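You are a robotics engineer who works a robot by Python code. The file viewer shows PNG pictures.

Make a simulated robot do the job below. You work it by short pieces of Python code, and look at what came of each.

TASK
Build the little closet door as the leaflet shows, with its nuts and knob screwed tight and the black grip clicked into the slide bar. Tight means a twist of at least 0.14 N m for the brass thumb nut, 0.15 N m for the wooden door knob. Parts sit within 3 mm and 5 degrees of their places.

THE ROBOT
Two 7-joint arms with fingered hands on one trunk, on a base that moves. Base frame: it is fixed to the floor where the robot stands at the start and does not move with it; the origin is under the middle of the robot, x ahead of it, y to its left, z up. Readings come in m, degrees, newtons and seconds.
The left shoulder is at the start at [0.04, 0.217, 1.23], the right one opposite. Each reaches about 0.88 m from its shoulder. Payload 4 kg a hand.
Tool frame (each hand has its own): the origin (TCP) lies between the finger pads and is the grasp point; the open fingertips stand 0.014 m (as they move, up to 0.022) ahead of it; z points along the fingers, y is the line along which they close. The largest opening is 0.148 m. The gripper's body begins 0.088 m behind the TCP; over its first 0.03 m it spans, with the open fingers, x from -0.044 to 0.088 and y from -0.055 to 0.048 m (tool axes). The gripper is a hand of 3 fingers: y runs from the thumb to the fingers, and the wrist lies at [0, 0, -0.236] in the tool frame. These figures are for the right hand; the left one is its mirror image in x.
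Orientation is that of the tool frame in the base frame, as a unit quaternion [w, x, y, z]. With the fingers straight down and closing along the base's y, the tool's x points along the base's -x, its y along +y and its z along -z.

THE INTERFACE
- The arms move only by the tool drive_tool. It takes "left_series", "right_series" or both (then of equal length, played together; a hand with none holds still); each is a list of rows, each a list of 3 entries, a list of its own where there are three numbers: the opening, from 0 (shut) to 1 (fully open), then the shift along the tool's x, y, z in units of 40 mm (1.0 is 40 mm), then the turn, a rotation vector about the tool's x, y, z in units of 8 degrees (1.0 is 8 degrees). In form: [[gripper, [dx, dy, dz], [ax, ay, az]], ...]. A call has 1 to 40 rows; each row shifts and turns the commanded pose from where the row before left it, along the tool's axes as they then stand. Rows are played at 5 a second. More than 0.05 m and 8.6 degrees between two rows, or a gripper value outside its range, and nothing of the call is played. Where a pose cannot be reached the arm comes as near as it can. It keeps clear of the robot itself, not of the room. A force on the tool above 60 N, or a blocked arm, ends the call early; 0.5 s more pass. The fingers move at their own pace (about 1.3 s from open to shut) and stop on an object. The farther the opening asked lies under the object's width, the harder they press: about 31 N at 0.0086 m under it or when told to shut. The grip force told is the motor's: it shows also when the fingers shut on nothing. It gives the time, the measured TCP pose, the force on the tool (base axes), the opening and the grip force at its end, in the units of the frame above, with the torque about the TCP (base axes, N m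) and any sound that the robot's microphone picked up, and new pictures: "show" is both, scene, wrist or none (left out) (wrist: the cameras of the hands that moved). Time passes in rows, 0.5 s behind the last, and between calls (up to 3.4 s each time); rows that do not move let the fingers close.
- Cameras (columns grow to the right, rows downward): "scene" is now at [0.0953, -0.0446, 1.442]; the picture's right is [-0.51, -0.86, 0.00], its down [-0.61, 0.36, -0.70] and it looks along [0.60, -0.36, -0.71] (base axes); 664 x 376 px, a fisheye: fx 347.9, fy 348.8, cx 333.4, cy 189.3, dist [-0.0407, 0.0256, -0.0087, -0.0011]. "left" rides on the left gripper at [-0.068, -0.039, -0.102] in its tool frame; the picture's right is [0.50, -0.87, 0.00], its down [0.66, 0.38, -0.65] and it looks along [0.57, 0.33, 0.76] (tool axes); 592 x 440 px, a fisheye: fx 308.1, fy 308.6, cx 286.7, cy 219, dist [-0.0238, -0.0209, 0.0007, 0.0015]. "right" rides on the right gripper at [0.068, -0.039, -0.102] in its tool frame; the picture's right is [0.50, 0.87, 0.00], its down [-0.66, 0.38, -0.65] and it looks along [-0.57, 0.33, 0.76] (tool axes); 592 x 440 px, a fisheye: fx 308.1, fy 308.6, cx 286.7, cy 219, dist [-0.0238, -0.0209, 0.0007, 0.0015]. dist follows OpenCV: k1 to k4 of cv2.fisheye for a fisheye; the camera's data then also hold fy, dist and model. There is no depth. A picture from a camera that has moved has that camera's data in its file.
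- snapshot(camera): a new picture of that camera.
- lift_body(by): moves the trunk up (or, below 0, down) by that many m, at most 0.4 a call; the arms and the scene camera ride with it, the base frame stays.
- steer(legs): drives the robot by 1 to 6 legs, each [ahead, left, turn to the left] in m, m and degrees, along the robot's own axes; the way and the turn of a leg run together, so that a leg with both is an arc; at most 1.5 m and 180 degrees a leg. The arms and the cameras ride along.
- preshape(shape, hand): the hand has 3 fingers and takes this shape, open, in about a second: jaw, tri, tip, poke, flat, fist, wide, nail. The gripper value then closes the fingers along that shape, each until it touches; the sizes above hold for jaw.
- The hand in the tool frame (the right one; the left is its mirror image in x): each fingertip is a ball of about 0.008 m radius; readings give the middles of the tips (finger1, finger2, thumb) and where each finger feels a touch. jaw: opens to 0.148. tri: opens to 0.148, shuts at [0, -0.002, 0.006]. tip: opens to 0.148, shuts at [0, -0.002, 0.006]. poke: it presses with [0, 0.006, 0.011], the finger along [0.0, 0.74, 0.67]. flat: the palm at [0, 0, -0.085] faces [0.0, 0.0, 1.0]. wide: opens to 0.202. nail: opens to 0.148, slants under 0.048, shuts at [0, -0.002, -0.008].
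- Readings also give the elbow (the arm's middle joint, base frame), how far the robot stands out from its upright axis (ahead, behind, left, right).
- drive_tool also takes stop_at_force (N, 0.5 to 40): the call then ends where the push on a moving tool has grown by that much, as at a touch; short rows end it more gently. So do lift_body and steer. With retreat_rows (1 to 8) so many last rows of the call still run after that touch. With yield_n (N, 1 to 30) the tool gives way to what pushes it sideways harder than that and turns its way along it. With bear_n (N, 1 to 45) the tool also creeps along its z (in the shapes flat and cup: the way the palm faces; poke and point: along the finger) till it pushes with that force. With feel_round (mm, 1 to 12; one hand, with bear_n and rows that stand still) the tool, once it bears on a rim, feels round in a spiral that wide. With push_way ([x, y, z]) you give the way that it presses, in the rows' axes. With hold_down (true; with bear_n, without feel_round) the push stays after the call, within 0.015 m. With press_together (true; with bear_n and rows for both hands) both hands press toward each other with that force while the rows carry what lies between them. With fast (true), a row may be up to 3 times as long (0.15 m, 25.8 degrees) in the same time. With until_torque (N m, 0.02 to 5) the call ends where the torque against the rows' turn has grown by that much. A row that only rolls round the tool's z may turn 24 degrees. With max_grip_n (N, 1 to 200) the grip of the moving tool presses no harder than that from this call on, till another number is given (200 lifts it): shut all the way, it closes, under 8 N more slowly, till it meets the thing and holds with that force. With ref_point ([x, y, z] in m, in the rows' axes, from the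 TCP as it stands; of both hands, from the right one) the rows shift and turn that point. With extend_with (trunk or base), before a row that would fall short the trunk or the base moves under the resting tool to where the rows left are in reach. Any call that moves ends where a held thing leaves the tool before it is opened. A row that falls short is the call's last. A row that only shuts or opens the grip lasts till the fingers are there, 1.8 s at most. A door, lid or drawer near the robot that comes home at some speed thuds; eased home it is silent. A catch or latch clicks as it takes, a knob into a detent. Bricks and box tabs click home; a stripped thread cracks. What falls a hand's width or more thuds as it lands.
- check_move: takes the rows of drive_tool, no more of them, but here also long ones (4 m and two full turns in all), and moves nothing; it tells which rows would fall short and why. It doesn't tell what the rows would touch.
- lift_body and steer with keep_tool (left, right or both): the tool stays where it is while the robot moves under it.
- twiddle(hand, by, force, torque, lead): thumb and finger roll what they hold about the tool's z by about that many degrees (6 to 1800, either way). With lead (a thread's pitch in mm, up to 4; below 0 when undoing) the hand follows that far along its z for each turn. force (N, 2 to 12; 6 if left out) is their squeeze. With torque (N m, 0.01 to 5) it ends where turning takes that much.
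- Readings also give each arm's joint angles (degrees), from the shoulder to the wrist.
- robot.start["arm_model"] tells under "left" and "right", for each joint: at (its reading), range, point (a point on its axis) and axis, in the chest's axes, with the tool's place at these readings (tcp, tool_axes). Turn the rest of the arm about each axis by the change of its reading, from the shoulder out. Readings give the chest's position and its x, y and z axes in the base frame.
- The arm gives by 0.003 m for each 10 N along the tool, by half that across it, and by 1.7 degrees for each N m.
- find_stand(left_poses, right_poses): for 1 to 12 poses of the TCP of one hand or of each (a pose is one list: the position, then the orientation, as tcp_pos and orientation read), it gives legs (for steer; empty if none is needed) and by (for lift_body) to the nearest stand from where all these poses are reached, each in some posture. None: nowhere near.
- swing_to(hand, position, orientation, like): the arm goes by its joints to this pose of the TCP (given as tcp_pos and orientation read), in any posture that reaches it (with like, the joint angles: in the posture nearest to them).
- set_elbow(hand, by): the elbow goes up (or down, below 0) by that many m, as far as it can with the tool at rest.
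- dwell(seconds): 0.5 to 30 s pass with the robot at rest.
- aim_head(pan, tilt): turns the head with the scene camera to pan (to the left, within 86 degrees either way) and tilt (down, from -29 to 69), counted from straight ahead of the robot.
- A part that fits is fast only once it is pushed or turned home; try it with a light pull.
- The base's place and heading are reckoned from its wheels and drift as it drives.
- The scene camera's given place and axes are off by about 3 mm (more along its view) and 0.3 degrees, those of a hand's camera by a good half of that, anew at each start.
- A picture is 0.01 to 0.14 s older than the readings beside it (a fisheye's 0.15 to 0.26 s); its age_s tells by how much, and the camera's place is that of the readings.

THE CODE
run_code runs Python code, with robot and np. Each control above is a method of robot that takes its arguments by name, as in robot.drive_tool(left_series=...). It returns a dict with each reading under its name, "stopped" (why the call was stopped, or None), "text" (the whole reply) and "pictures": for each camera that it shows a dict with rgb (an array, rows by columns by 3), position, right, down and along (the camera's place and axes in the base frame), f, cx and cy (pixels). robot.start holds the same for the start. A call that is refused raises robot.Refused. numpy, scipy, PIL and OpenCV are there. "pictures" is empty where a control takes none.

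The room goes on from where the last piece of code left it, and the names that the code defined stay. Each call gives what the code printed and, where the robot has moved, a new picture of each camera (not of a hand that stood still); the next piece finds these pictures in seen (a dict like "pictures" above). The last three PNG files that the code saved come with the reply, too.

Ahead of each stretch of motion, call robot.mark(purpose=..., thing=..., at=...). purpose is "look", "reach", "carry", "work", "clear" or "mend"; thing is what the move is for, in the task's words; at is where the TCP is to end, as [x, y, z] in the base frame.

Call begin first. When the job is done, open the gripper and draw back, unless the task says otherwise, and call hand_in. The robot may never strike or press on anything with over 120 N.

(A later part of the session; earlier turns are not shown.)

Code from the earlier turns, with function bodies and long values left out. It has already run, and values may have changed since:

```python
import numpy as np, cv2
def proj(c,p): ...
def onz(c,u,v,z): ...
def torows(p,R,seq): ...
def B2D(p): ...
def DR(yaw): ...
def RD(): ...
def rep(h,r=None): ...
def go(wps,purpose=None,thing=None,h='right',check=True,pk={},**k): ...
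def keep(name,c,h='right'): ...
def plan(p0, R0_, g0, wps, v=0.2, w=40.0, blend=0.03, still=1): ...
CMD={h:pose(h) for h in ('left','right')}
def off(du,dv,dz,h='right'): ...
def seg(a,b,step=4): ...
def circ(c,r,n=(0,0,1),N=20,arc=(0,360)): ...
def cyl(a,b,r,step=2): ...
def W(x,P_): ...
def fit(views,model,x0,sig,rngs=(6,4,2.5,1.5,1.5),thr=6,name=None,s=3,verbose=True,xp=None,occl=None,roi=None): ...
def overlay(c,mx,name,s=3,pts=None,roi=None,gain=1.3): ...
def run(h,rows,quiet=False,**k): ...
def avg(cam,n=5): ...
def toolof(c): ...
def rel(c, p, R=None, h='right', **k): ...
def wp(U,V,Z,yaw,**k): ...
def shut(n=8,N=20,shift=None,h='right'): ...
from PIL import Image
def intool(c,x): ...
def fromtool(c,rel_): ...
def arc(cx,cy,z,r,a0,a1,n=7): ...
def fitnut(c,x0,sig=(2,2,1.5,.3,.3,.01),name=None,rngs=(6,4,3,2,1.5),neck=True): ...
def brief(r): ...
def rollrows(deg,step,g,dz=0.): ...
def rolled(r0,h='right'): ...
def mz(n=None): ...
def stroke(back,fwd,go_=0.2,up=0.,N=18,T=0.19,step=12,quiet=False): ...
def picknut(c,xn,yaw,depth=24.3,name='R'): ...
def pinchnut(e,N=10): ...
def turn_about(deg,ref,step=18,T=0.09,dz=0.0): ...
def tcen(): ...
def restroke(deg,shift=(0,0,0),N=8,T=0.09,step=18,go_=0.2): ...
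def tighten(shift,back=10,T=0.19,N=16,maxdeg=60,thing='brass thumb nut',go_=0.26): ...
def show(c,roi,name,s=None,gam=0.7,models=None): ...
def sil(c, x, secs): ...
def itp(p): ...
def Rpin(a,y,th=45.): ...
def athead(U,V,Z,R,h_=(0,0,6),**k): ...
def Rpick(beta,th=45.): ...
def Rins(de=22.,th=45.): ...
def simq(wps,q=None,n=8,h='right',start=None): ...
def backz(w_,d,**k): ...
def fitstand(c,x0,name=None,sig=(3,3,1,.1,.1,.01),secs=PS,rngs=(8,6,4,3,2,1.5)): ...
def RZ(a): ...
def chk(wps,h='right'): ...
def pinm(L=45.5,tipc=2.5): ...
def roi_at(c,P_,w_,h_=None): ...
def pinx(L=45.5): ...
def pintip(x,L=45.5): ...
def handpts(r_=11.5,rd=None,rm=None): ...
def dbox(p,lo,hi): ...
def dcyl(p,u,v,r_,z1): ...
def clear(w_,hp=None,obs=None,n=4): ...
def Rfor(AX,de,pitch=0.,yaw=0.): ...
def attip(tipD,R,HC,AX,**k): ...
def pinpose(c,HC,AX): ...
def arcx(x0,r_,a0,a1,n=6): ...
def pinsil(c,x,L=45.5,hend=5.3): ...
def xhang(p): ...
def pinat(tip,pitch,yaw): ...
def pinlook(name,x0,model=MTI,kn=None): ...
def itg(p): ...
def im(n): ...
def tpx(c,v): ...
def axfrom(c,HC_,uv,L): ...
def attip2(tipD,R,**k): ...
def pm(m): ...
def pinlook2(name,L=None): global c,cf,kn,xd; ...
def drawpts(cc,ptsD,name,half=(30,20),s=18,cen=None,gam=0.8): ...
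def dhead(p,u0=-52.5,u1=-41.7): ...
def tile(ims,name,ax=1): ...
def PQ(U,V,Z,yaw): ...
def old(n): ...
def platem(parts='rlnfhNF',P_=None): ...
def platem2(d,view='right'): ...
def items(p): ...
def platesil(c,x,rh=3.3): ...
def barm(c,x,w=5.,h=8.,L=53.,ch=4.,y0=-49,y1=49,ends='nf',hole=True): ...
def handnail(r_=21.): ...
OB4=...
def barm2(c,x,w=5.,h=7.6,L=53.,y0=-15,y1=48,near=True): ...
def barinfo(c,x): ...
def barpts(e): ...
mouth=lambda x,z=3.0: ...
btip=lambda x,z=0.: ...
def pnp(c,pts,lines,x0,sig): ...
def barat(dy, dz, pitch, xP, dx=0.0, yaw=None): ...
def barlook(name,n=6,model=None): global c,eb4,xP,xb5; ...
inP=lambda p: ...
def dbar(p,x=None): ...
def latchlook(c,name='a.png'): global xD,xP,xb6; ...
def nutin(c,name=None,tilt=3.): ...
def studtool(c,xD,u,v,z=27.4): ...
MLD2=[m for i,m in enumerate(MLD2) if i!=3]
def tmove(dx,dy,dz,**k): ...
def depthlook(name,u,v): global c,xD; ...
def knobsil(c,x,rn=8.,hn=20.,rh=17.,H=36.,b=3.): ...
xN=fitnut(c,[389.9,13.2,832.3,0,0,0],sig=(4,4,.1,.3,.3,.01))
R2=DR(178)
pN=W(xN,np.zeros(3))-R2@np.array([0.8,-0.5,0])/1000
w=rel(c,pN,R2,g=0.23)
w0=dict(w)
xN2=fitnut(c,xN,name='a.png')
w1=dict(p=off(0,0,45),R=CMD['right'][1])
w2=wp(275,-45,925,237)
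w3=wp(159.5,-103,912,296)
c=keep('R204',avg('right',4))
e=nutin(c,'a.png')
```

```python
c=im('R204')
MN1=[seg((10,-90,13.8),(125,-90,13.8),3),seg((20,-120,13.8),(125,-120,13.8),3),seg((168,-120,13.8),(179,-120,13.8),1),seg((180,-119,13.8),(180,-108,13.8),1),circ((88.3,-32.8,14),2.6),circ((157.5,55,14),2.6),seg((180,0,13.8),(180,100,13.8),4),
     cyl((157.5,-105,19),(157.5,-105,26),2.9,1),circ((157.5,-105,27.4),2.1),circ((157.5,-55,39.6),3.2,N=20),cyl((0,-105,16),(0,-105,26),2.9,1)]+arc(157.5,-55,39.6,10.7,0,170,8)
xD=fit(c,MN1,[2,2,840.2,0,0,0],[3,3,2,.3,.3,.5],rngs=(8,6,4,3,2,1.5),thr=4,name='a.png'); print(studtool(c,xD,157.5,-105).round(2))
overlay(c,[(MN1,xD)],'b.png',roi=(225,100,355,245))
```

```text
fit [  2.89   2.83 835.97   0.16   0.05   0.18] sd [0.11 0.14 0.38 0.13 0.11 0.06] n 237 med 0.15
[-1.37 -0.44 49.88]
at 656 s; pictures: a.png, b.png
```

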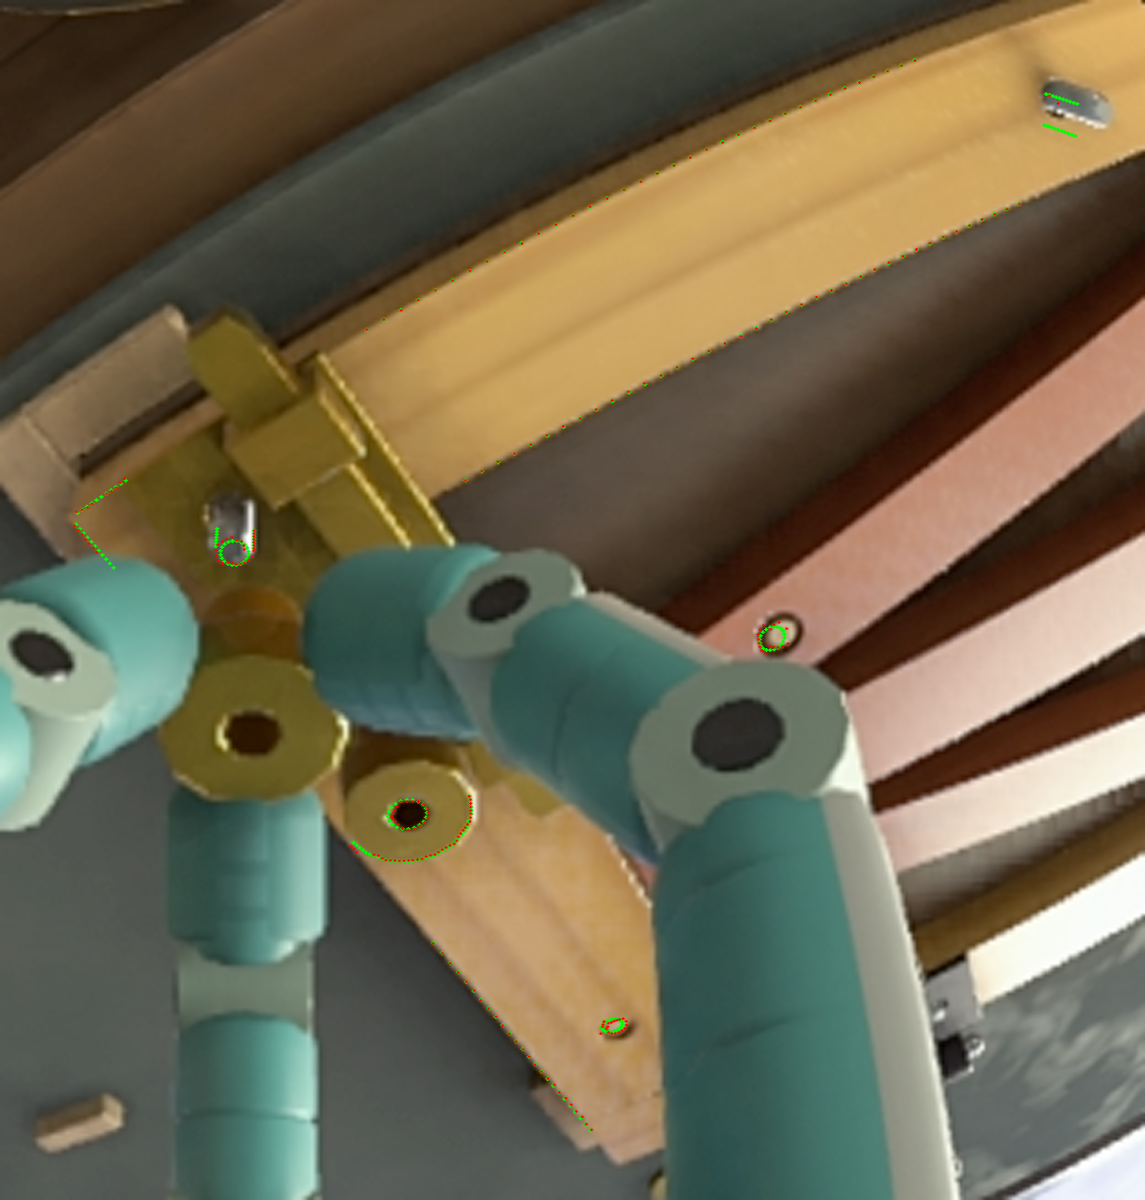

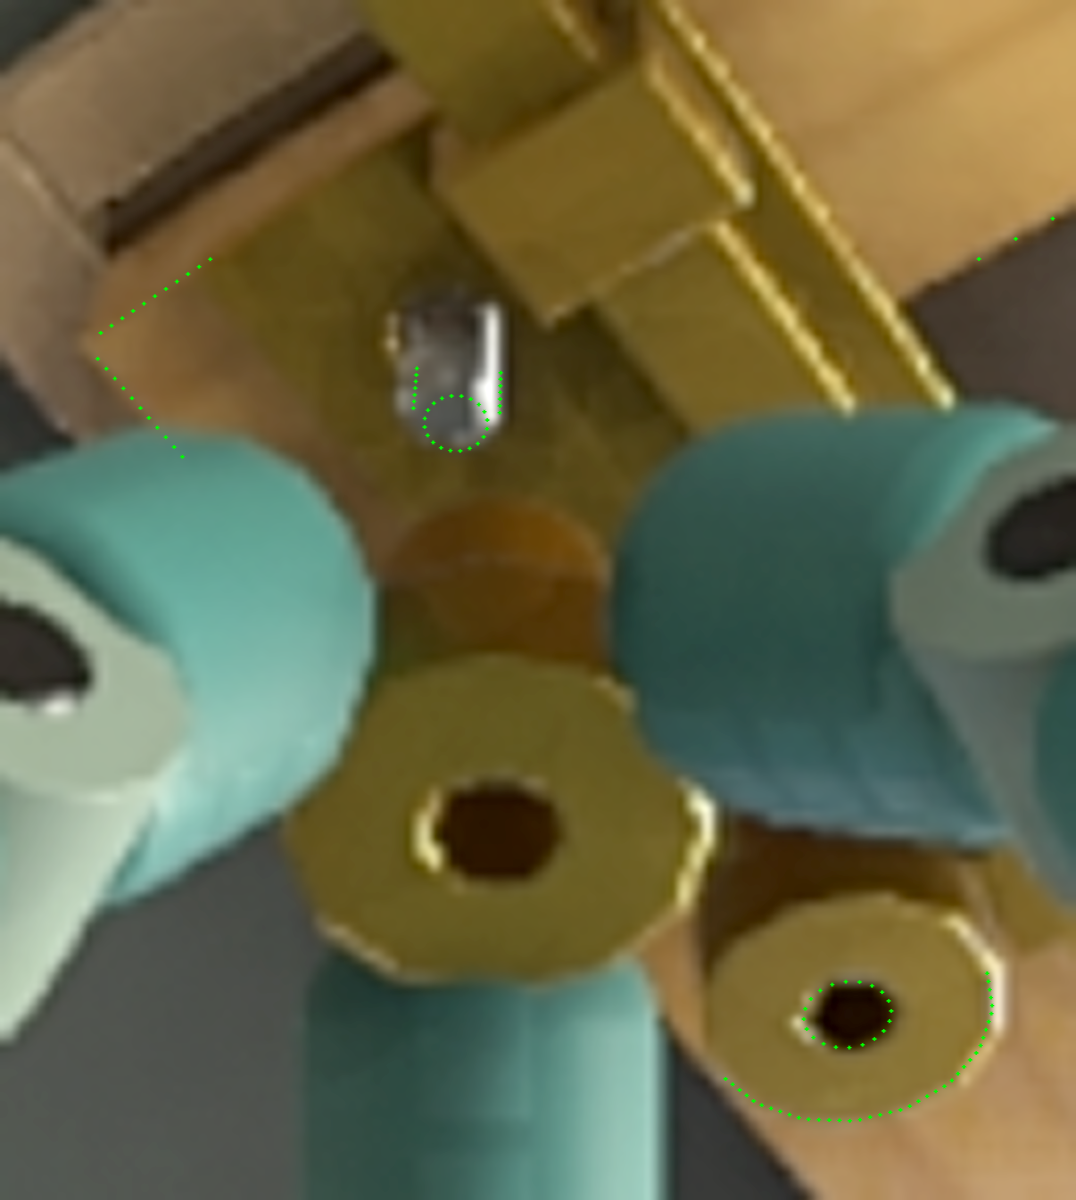

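```python
ims=[]
pts=[(157.5,-105,27.4),(157.5,-55,39.6),(0,-105,27.4),(88.3,-32.8,14),(157.5,55,14)]
for p_ in pts:
    u0=proj(c,W(xD,np.array([p_])))[0]; x0,y0=int(u0[0])-15,int(u0[1])-15
    I=cv2.resize(c['rgb'][y0:y0+30,x0:x0+30].astype(np.float32),None,fx=16,fy=16,interpolation=cv2.INTER_CUBIC); I=np.ascontiguousarray(np.clip(I*1.2,0,255).astype(np.uint8))
    cv2.circle(I,tuple(((u0-[x0,y0]+.5)*16-.5).round().astype(int).tolist()),3,(255,0,0),-1); ims.append(I); print(p_,x0,y0,u0.round(2))
tile(ims[:3],'a.png'); tile(ims[3:],'b.png')
```

```text
(157.5, -105, 27.4) 264 135 [279.59 150.68]
(157.5, -55, 39.6) 311 207 [326.92 222.15]
(0, -105, 27.4) 496 17 [511.54  32.93]
(88.3, -32.8, 14) 411 159 [426.53 174.04]
(157.5, 55, 14) 367 264 [382.91 279.83]
at 656 s; pictures: a.png, b.png
```

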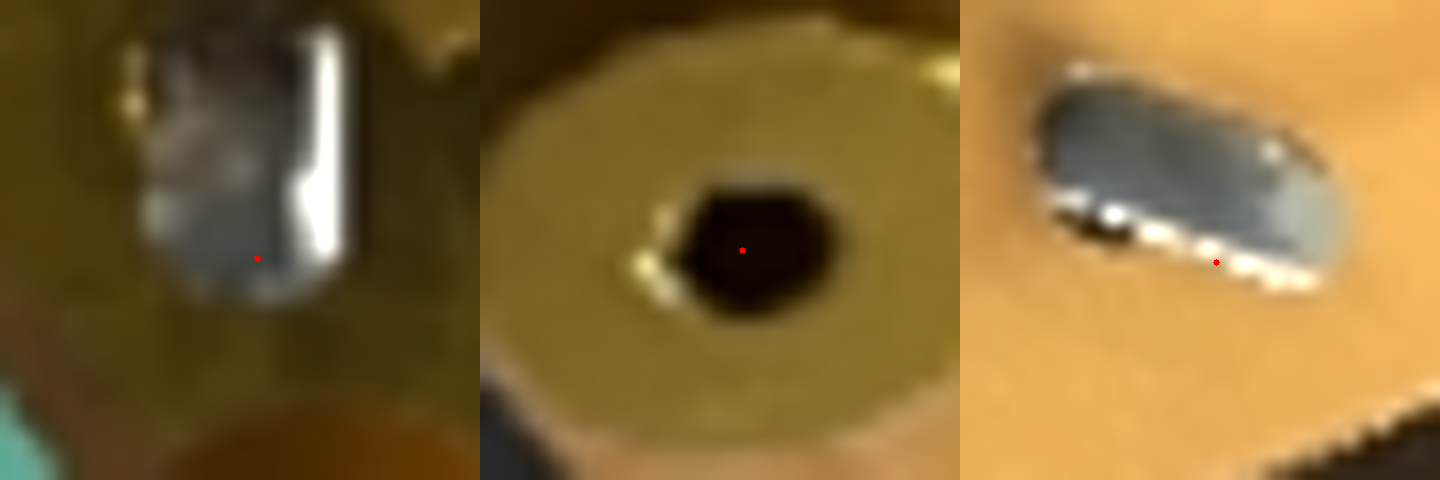

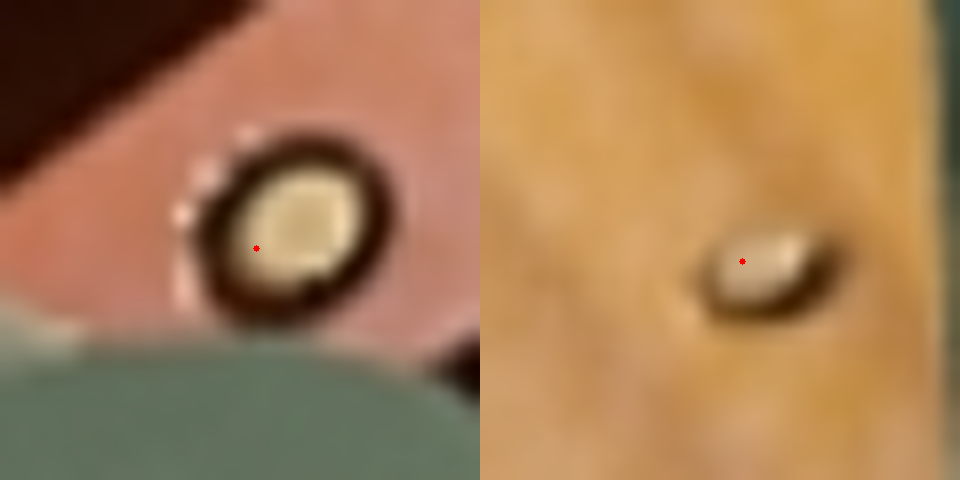

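```python
pp=[((157.5,-105,27.4),(278.7,149.2)),((157.5,-55,39.9),(327.5,222.0)),((0,-105,27.4),(516.8,30.4)),((88.3,-32.8,14),(429.3,172.3)),((157.5,55,14),(384.0,280.1))]
x1=pnp(c,pp,[],[2,2,840.2,0,0,0],np.array([4,4,3,.4,.4,.6])); print(studtool(c,x1,157.5,-105).round(2))
x1=pnp(c,pp[:2]+pp[3:],[],[2,2,840.2,0,0,0],np.array([4,4,3,.4,.4,.6])); print(studtool(c,x1,157.5,-105).round(2))
xD=fit(c,MN1,x1,[1,1,1,.2,.2,.3],rngs=(2,1.5,1.3),thr=4,name='a.png'); print(studtool(c,xD,157.5,-105).round(2))
for z in (866.6,867.6,868.6):
    pt,Rt=toolof(c); print(z,(Rt.T@(onz(c,278.7,149.2,z/1000)-pt)*1000).round(2))
print(B2D(toolof(c)[0]))
```

```text
[  1.32   0.14 839.69  -0.29   0.31   0.06] [0.22 0.34 0.59 0.21 0.27 0.14] [ 0.3 -0.5  0.1  0.4 -0.2 -0.4 -0.1  0.7 -0.2 -0.2]
[ 1.36 -2.24 46.02]
[  1.27  -0.31 839.11  -0.13   0.06   0.27] [0.26 0.56 0.81 0.25 0.3  0.18] [ 0.  -0.4  0.1  0.3 -0.3  0.2  0.2 -0.1]
[ 1.15 -2.29 46.25]
fit [  1.5   -0.13 840.05  -0.25   0.36   0.12] sd [0.08 0.13 0.32 0.11 0.11 0.07] n 232 med 0.42
[ 1.15 -2.49 45.9 ]
866.6 [ 0.93 -2.2  46.21]
867.6 [ 1.4  -2.43 45.21]
868.6 [ 1.87 -2.67 44.21]
[ 159.2298 -101.8312  912.8039]
at 656 s; pictures: a.png
```

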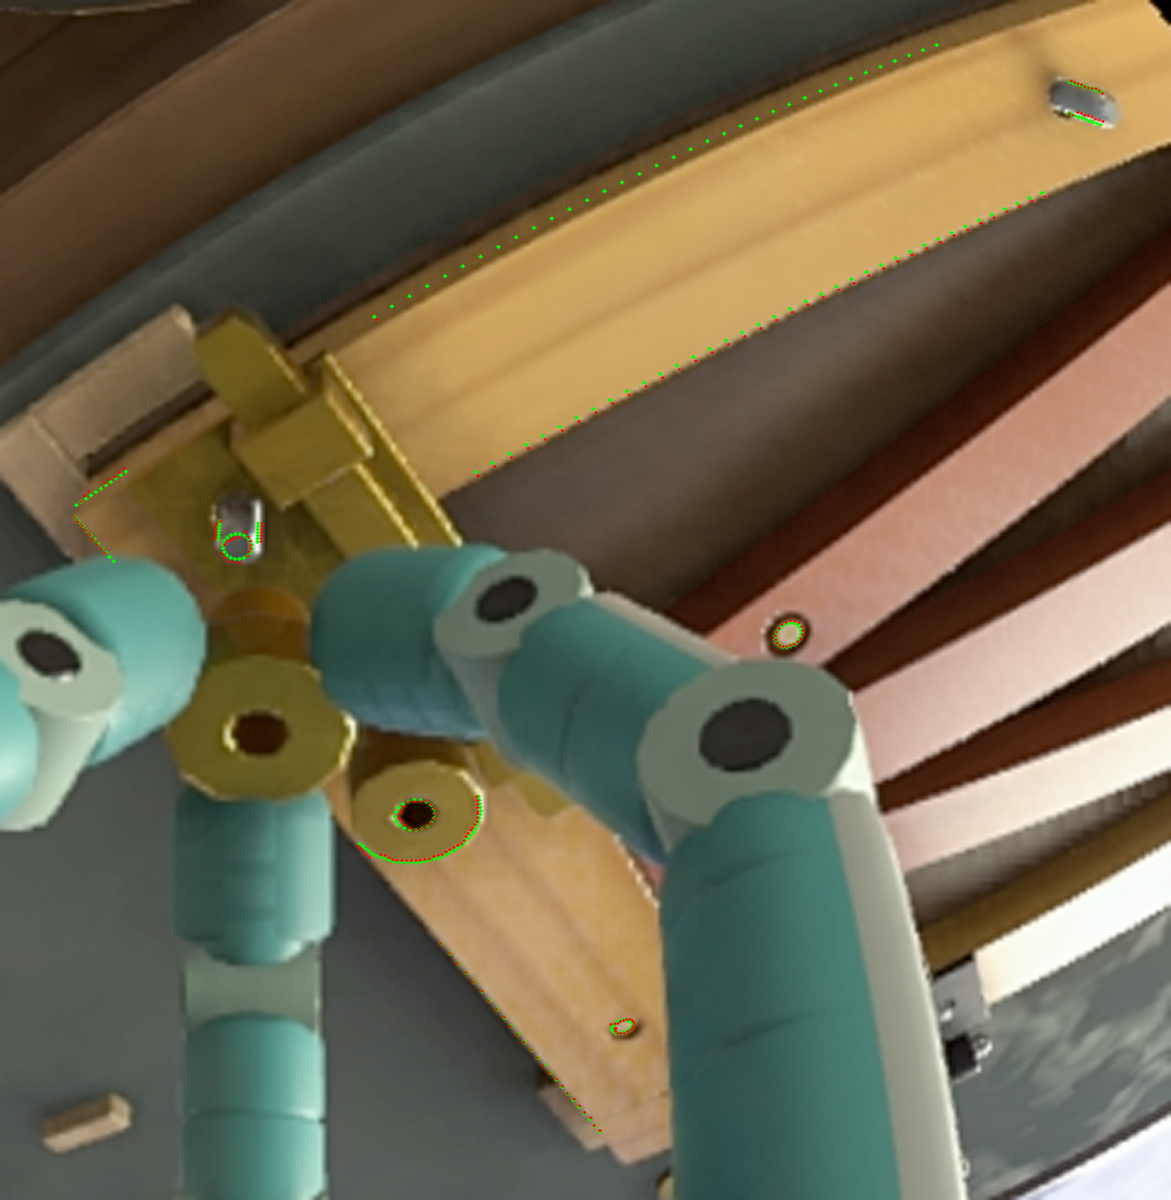

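```python
MN2=[m for i,m in enumerate(MN1) if i not in(1,2)]
r=go([tmove(0.3,-3.5,8),tmove(0.3,-3.5,19)],'carry','brass thumb nut',pk=dict(v=0.03,blend=0.004,still=2))
c=keep('R205',avg('right',4)); e=nutin(c,'b.png')
MN3=[m for i,m in enumerate(MN1) if i not in(1,2,7,8)]
xD=fit(c,MN3,xD,[2,2,1.5,.2,.2,.3],rngs=(4,3,2,1.5),thr=4,name='a.png'); print(studtool(c,xD,157.5,-105).round(2))
```

```text
right t=657.7 D=[ 161.6 -106.5  893. ] yaw=-64.07 lean=[ 0.16 -0.2 ] gap=18.2 gf=6.4 Fuvz=[-0.9 -0.   0.4] Muvz=[-0.05 -0.02  0.02] q=[90, 25, -126, 123, -132, 72, -122] elz=1.28
   tips [[14.2, 7.3, 6.2], [-14.5, 8.7, 4.5], [0.2, -15.2, 5.8]]
  | right_mean force: [0.57, -0.49, -0.13]
  | right_touch: [[0.0097, 0.005, 0.0062], [-0.01, 0.007, 0.005], [0.001, -0.0086, 0.0056]]
bottom [ 1.69  1.03 24.19] top [2.5  0.83 1.3 ]
fit [  2.28   0.14 840.54  -0.29   0.76   0.05] sd [0.09 0.14 0.31 0.1  0.11 0.07] n 170 med 0.49
[ 2.07  1.72 25.86]
at 658 s; pictures: scene, right, b.png, a.png
```

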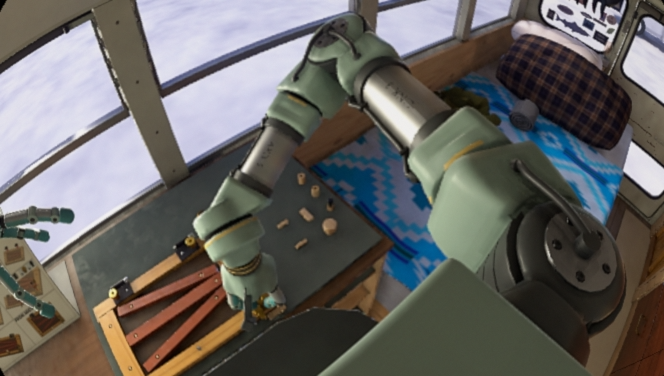

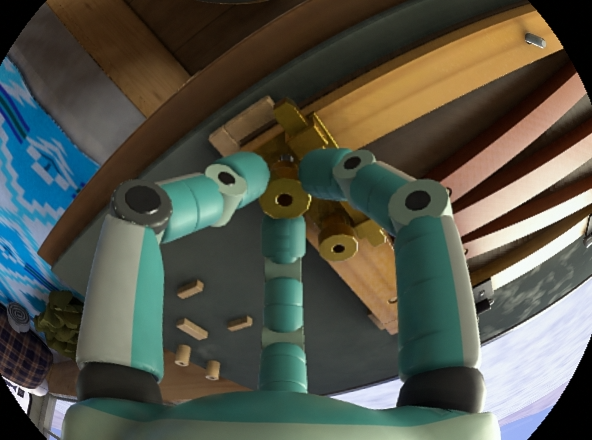

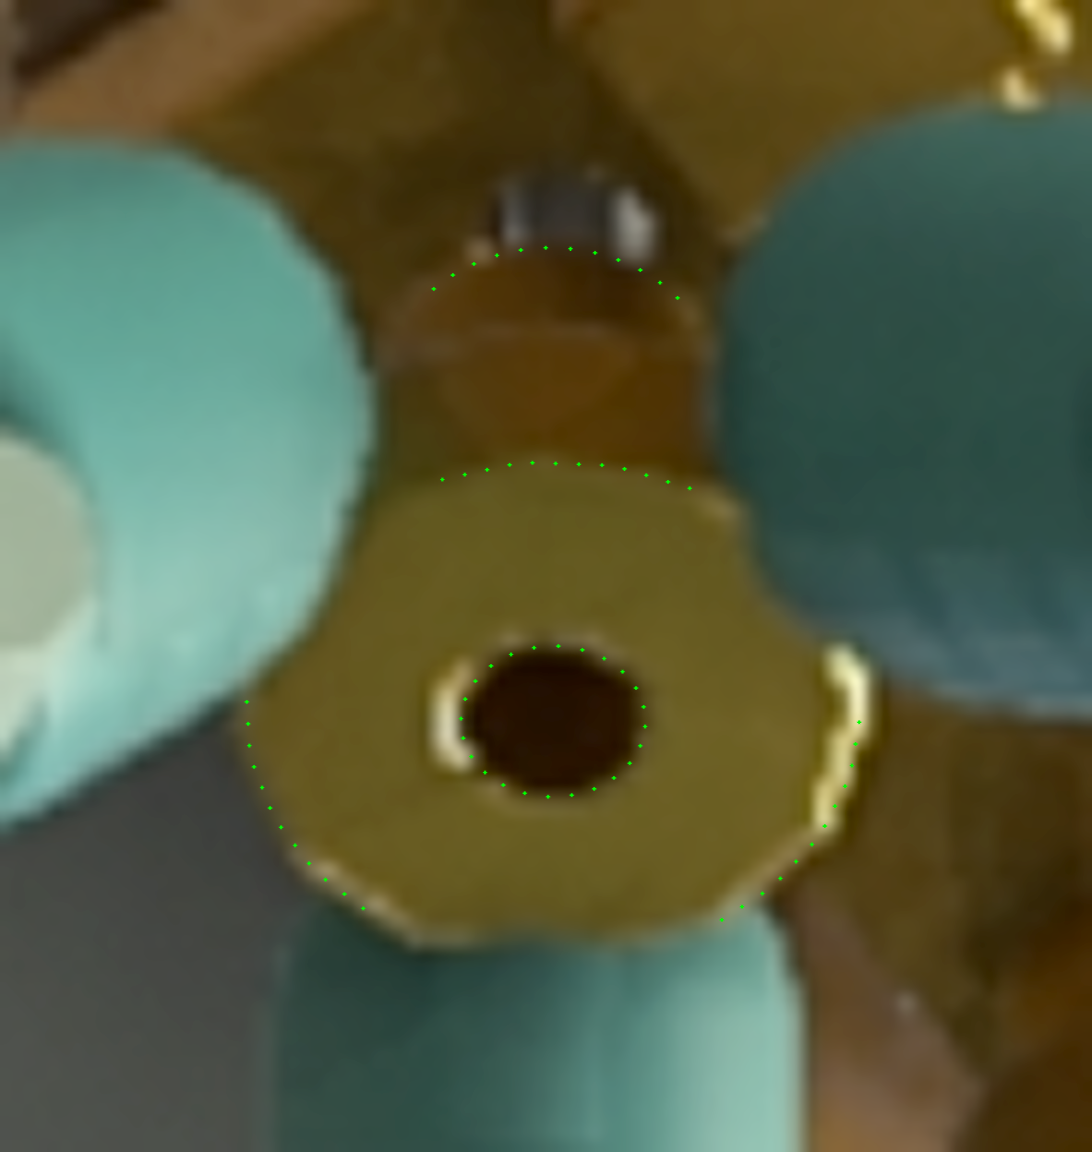

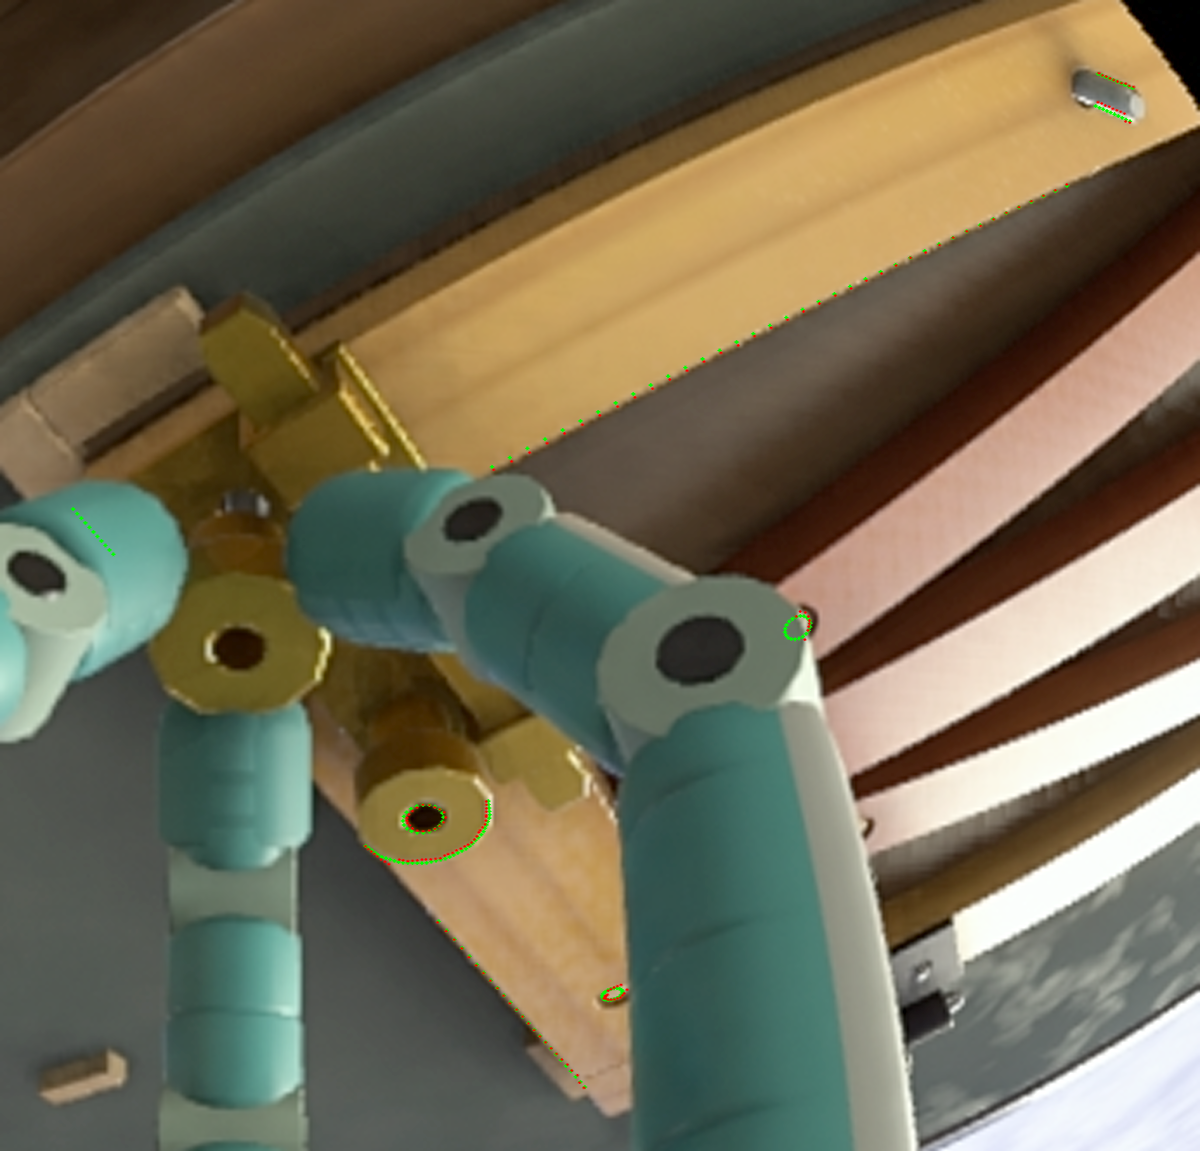

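```python
p0_,R0_=CMD['right']; w1=tmove(0.6,0.65,0.3); w2=tmove(0.6,0.65,12)
s1=plan(p0_,R0_,0.0,[w1],v=0.006,still=1); s2=plan(w1['p'],w1['R'],0.0,[w2],v=0.01,still=0)
robot.mark(purpose='carry',thing='brass thumb nut',at=[float(x) for x in w2['p']])
r=run('right',torows(p0_,R0_,s1+s2),stop_at_force=3)
c=keep('R206',avg('right',4)); e=nutin(c,'b.png'); print(tcen())
```

```text
right t=660.2 D=[ 159.4 -106.3  884.7] yaw=-64.07 lean=[ 0.16 -0.2 ] gap=16.5 gf=10.2 Fuvz=[0.1 0.9 0.7] Muvz=[-0.02  0.03  0.  ] q=[88, 25, -126, 122, -133, 72, -121] elz=1.27
   tips [[13.8, 8.0, 5.4], [-12.9, 6.9, 4.9], [-0.7, -13.0, 5.0]]
  STOPPED: stopped in row 9 (right hand): the force on the tool changed by as much as was asked; the commanded pose now lies on the row's line, as far along as the tool got
  | right_touch: [[0.0092, 0.0046, 0.0043], [-0.0092, 0.0068, 0.0044], [0.0005, -0.0088, 0.005]]
  | stopped in row 9 (right hand): the force on the tool changed by as much as was asked; the commanded pose now lies on the row's line, as far along as the tool got
bottom [ 1.12  1.38 24.19] top [1.86 1.38 1.3 ]
[-0.5161  1.3839]
at 660 s; pictures: scene, right, b.png
```

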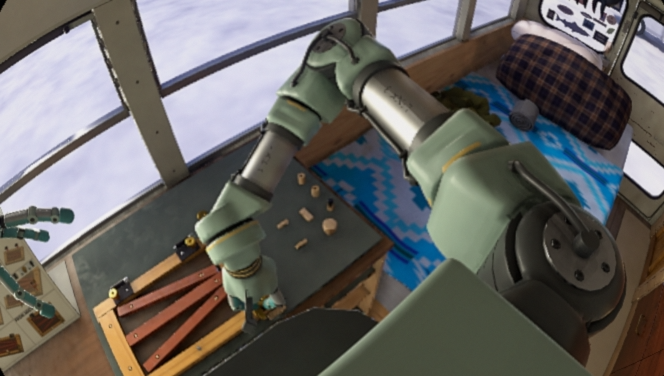

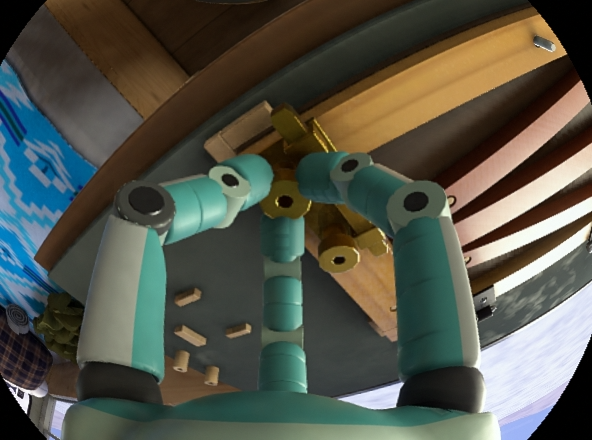

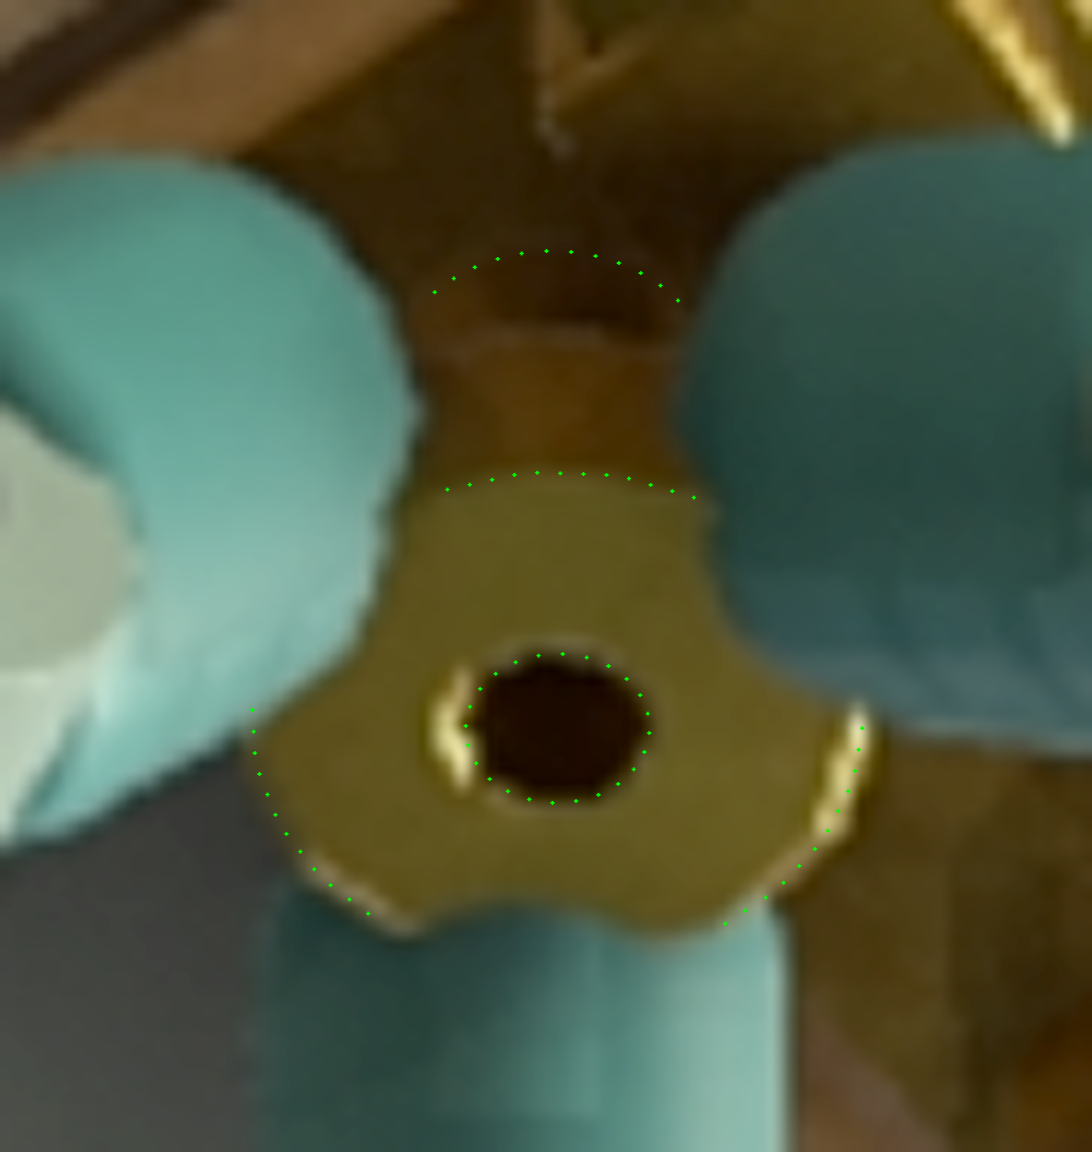

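```python
robot.mark(purpose='work',thing='brass thumb nut',at=[float(x) for x in CMD['right'][0]])
r=turn_about(285,(-0.4,1.2),dz=0.3); print(tcen())
c=keep('R207',avg('right',3)); e=nutin(c,'b.png')
```

```text
right t=664.2 D=[ 161.7 -105.   883.9] yaw=10.82 lean=[0.31 0.19] gap=16.3 gf=9.8 Fuvz=[-0.1  2.4  0.1] Muvz=[0.04 0.   0.01] q=[60, 33, -89, 122, -156, 110, 133] elz=1.14
   tips [[11.5, 7.6, 5.0], [-14.0, 7.4, 4.5], [-0.7, -13.0, 5.0]]
  | right_touch: [[0.0088, 0.0064, 0.0053], [-0.0102, 0.0072, 0.0051], [0.0006, -0.0091, 0.0049]]
[-0.918   1.6221]
bottom [ 1.7   1.72 24.18] top [1.24 1.68 1.29]
at 664 s; pictures: scene, right, b.png
```

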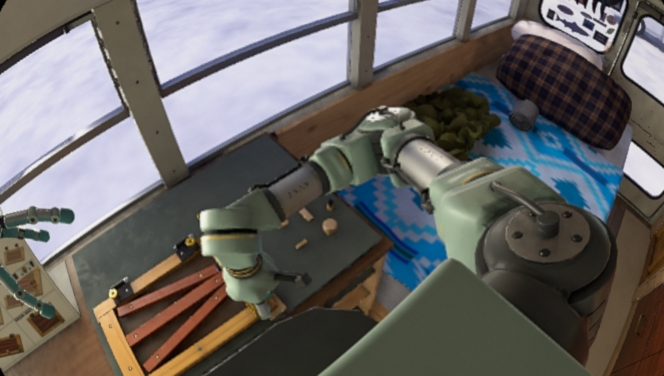

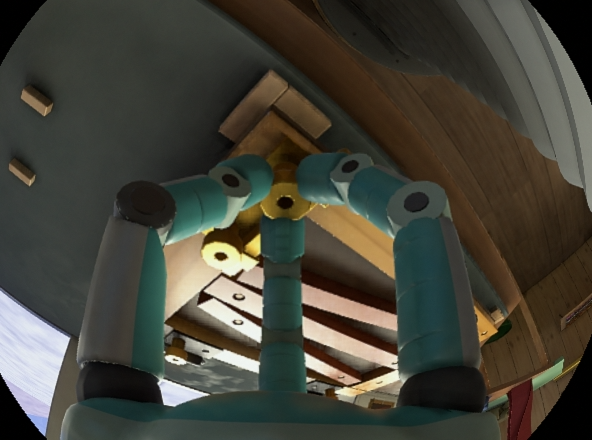

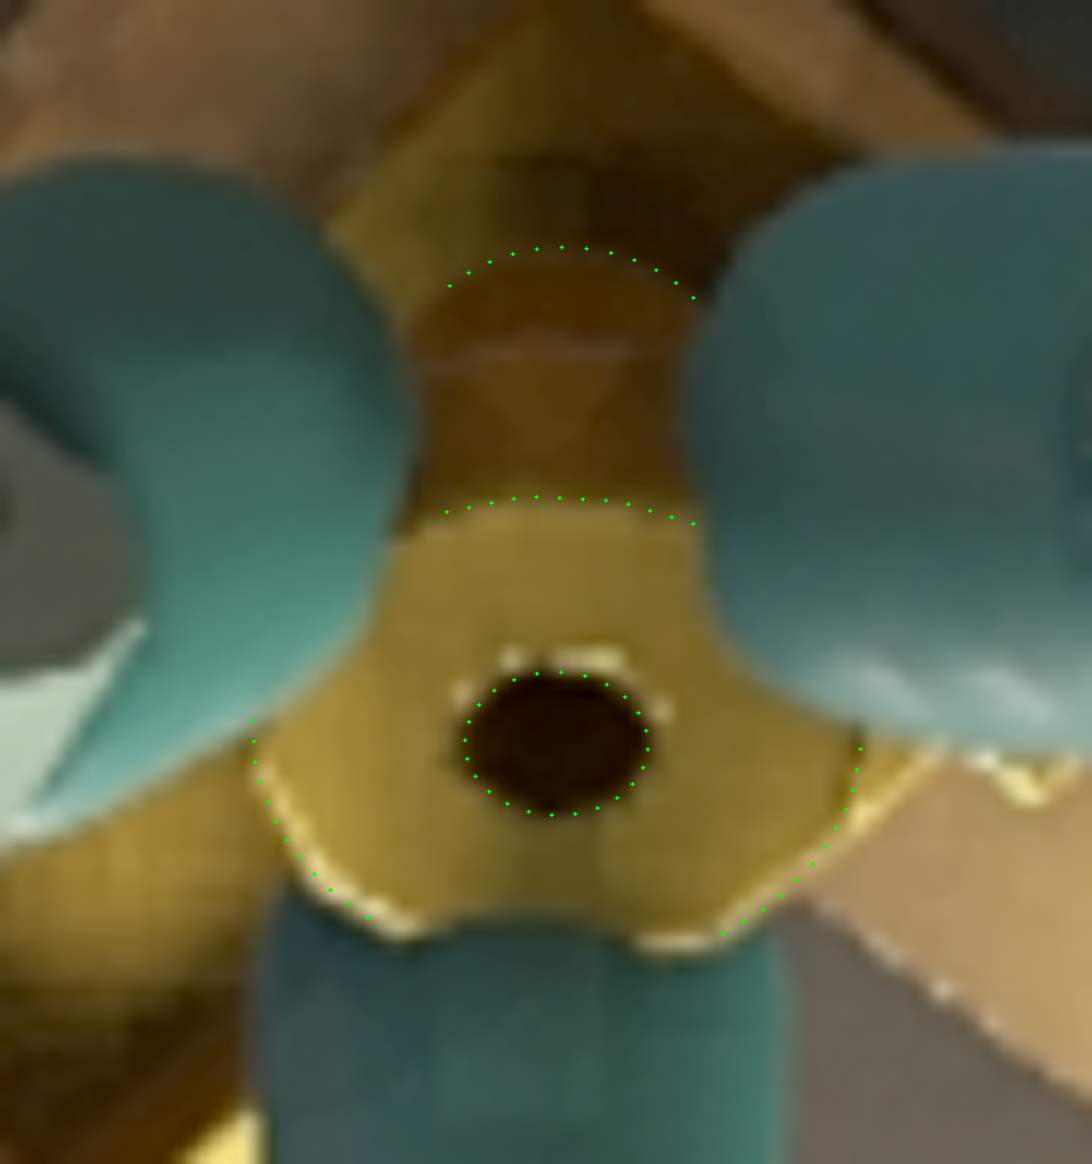

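```python
r=restroke(285,(-0.8,1.2,0.0),go_=0.18); rep('right',r)
c=keep('R208',avg('right',3)); e=nutin(c,'b.png')
```

```text
t=670.7 turned 65 Mz 0.07 z 883.7 centre [0.8 0.5] [ 5.8 -2.8] gf 8.0 8.0 F [ 3.1 -3.   1.1] stopped in row 6 (right hand): the torque grew by the amount asked; the commanded pose is now the measured one
right t=670.7 D=[ 163.4 -108.1  883.7] yaw=-129.04 lean=[ 0.21 -0.54] gap=15.5 gf=8.0 Fuvz=[ 3.1 -3.   1.1] Muvz=[-0.03  0.04  0.07] q=[81, 28, -117, 122, -137, 82, -65] elz=1.23
   tips [[12.3, 12.2, 6.1], [-10.1, 2.2, 4.0], [0.0, -16.1, 6.3]]
  STOPPED: stopped in row 6 (right hand): the torque grew by the amount asked; the commanded pose is now the measured one
  | right_touch: [[0.0109, 0.0074, 0.0062], [-0.0048, 0.0013, 0.0037], [0.0036, -0.014, 0.0116]]
  | stopped in row 6 (right hand): the torque grew by the amount asked; the commanded pose is now the measured one
bottom [ 3.1  -1.99 24.18] top [ 1.43 -0.08  1.42]
at 671 s; pictures: scene, right, b.png
```

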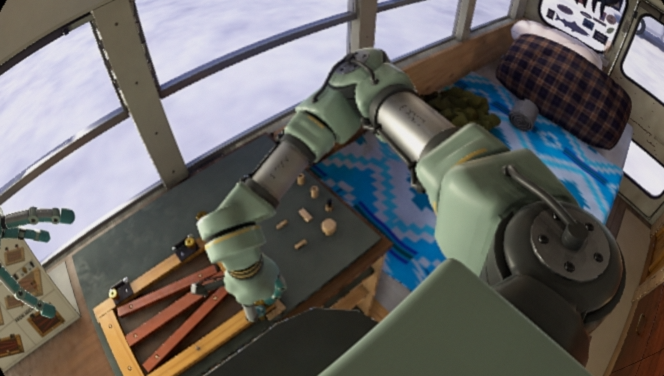

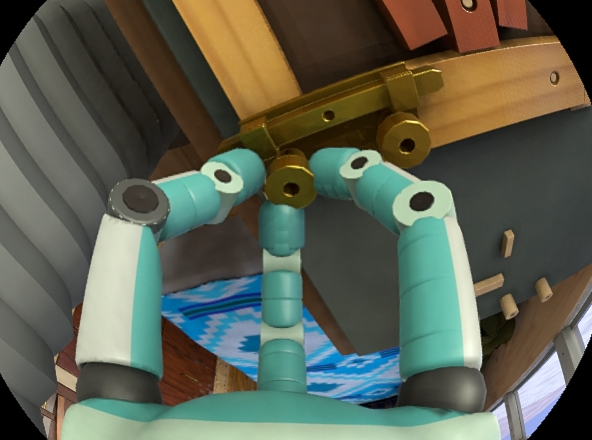

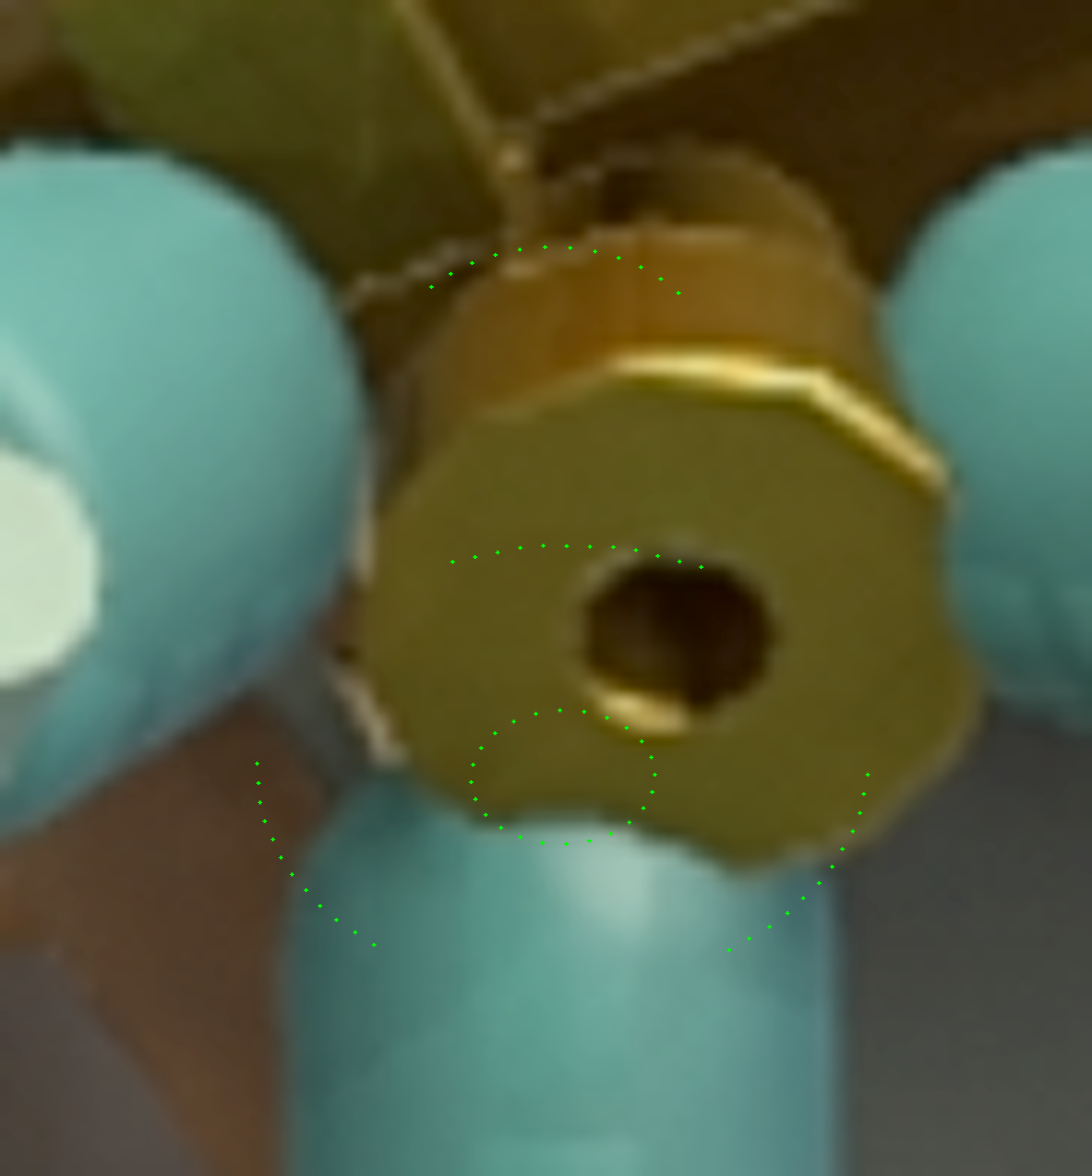

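```python
c=im('R208')
x0=fromtool(c,(np.array([6.5,-1.,24.2]),toolof(c)[1].T@RD()))
xN=fitnut(c,x0,sig=(3,3,3,.3,.3,.01),name='b.png'); print(intool(c,xN)[0].round(1))
xF=fitnut(c,xN+[0,50,-3,0,0,0],sig=(3,3,3,.3,.3,.01),name='a.png',rngs=(8,6,4,3,2,1.5)); print(intool(c,xF)[0].round(1))
print(B2D(toolof(c)[0]))
Image.fromarray(c['rgb']).resize((1184,880),Image.BICUBIC).save('c.png')
```

```text
fit [ 156.7  -101.84  862.4     0.11    0.17   -0.  ] sd [0.26 0.1  0.44 0.25 0.25 0.01] n 76 med 0.26
[10.3 -0.2 22.1]
fit [154.39 -53.8  864.07   0.08   0.1   -0.  ] sd [0.44 0.26 0.67 0.29 0.29 0.01] n 55 med 0.44
[42.1 35.8 19.9]
[ 164.7465 -107.8069  884.6632]
at 671 s; pictures: b.png, a.png, c.png
```

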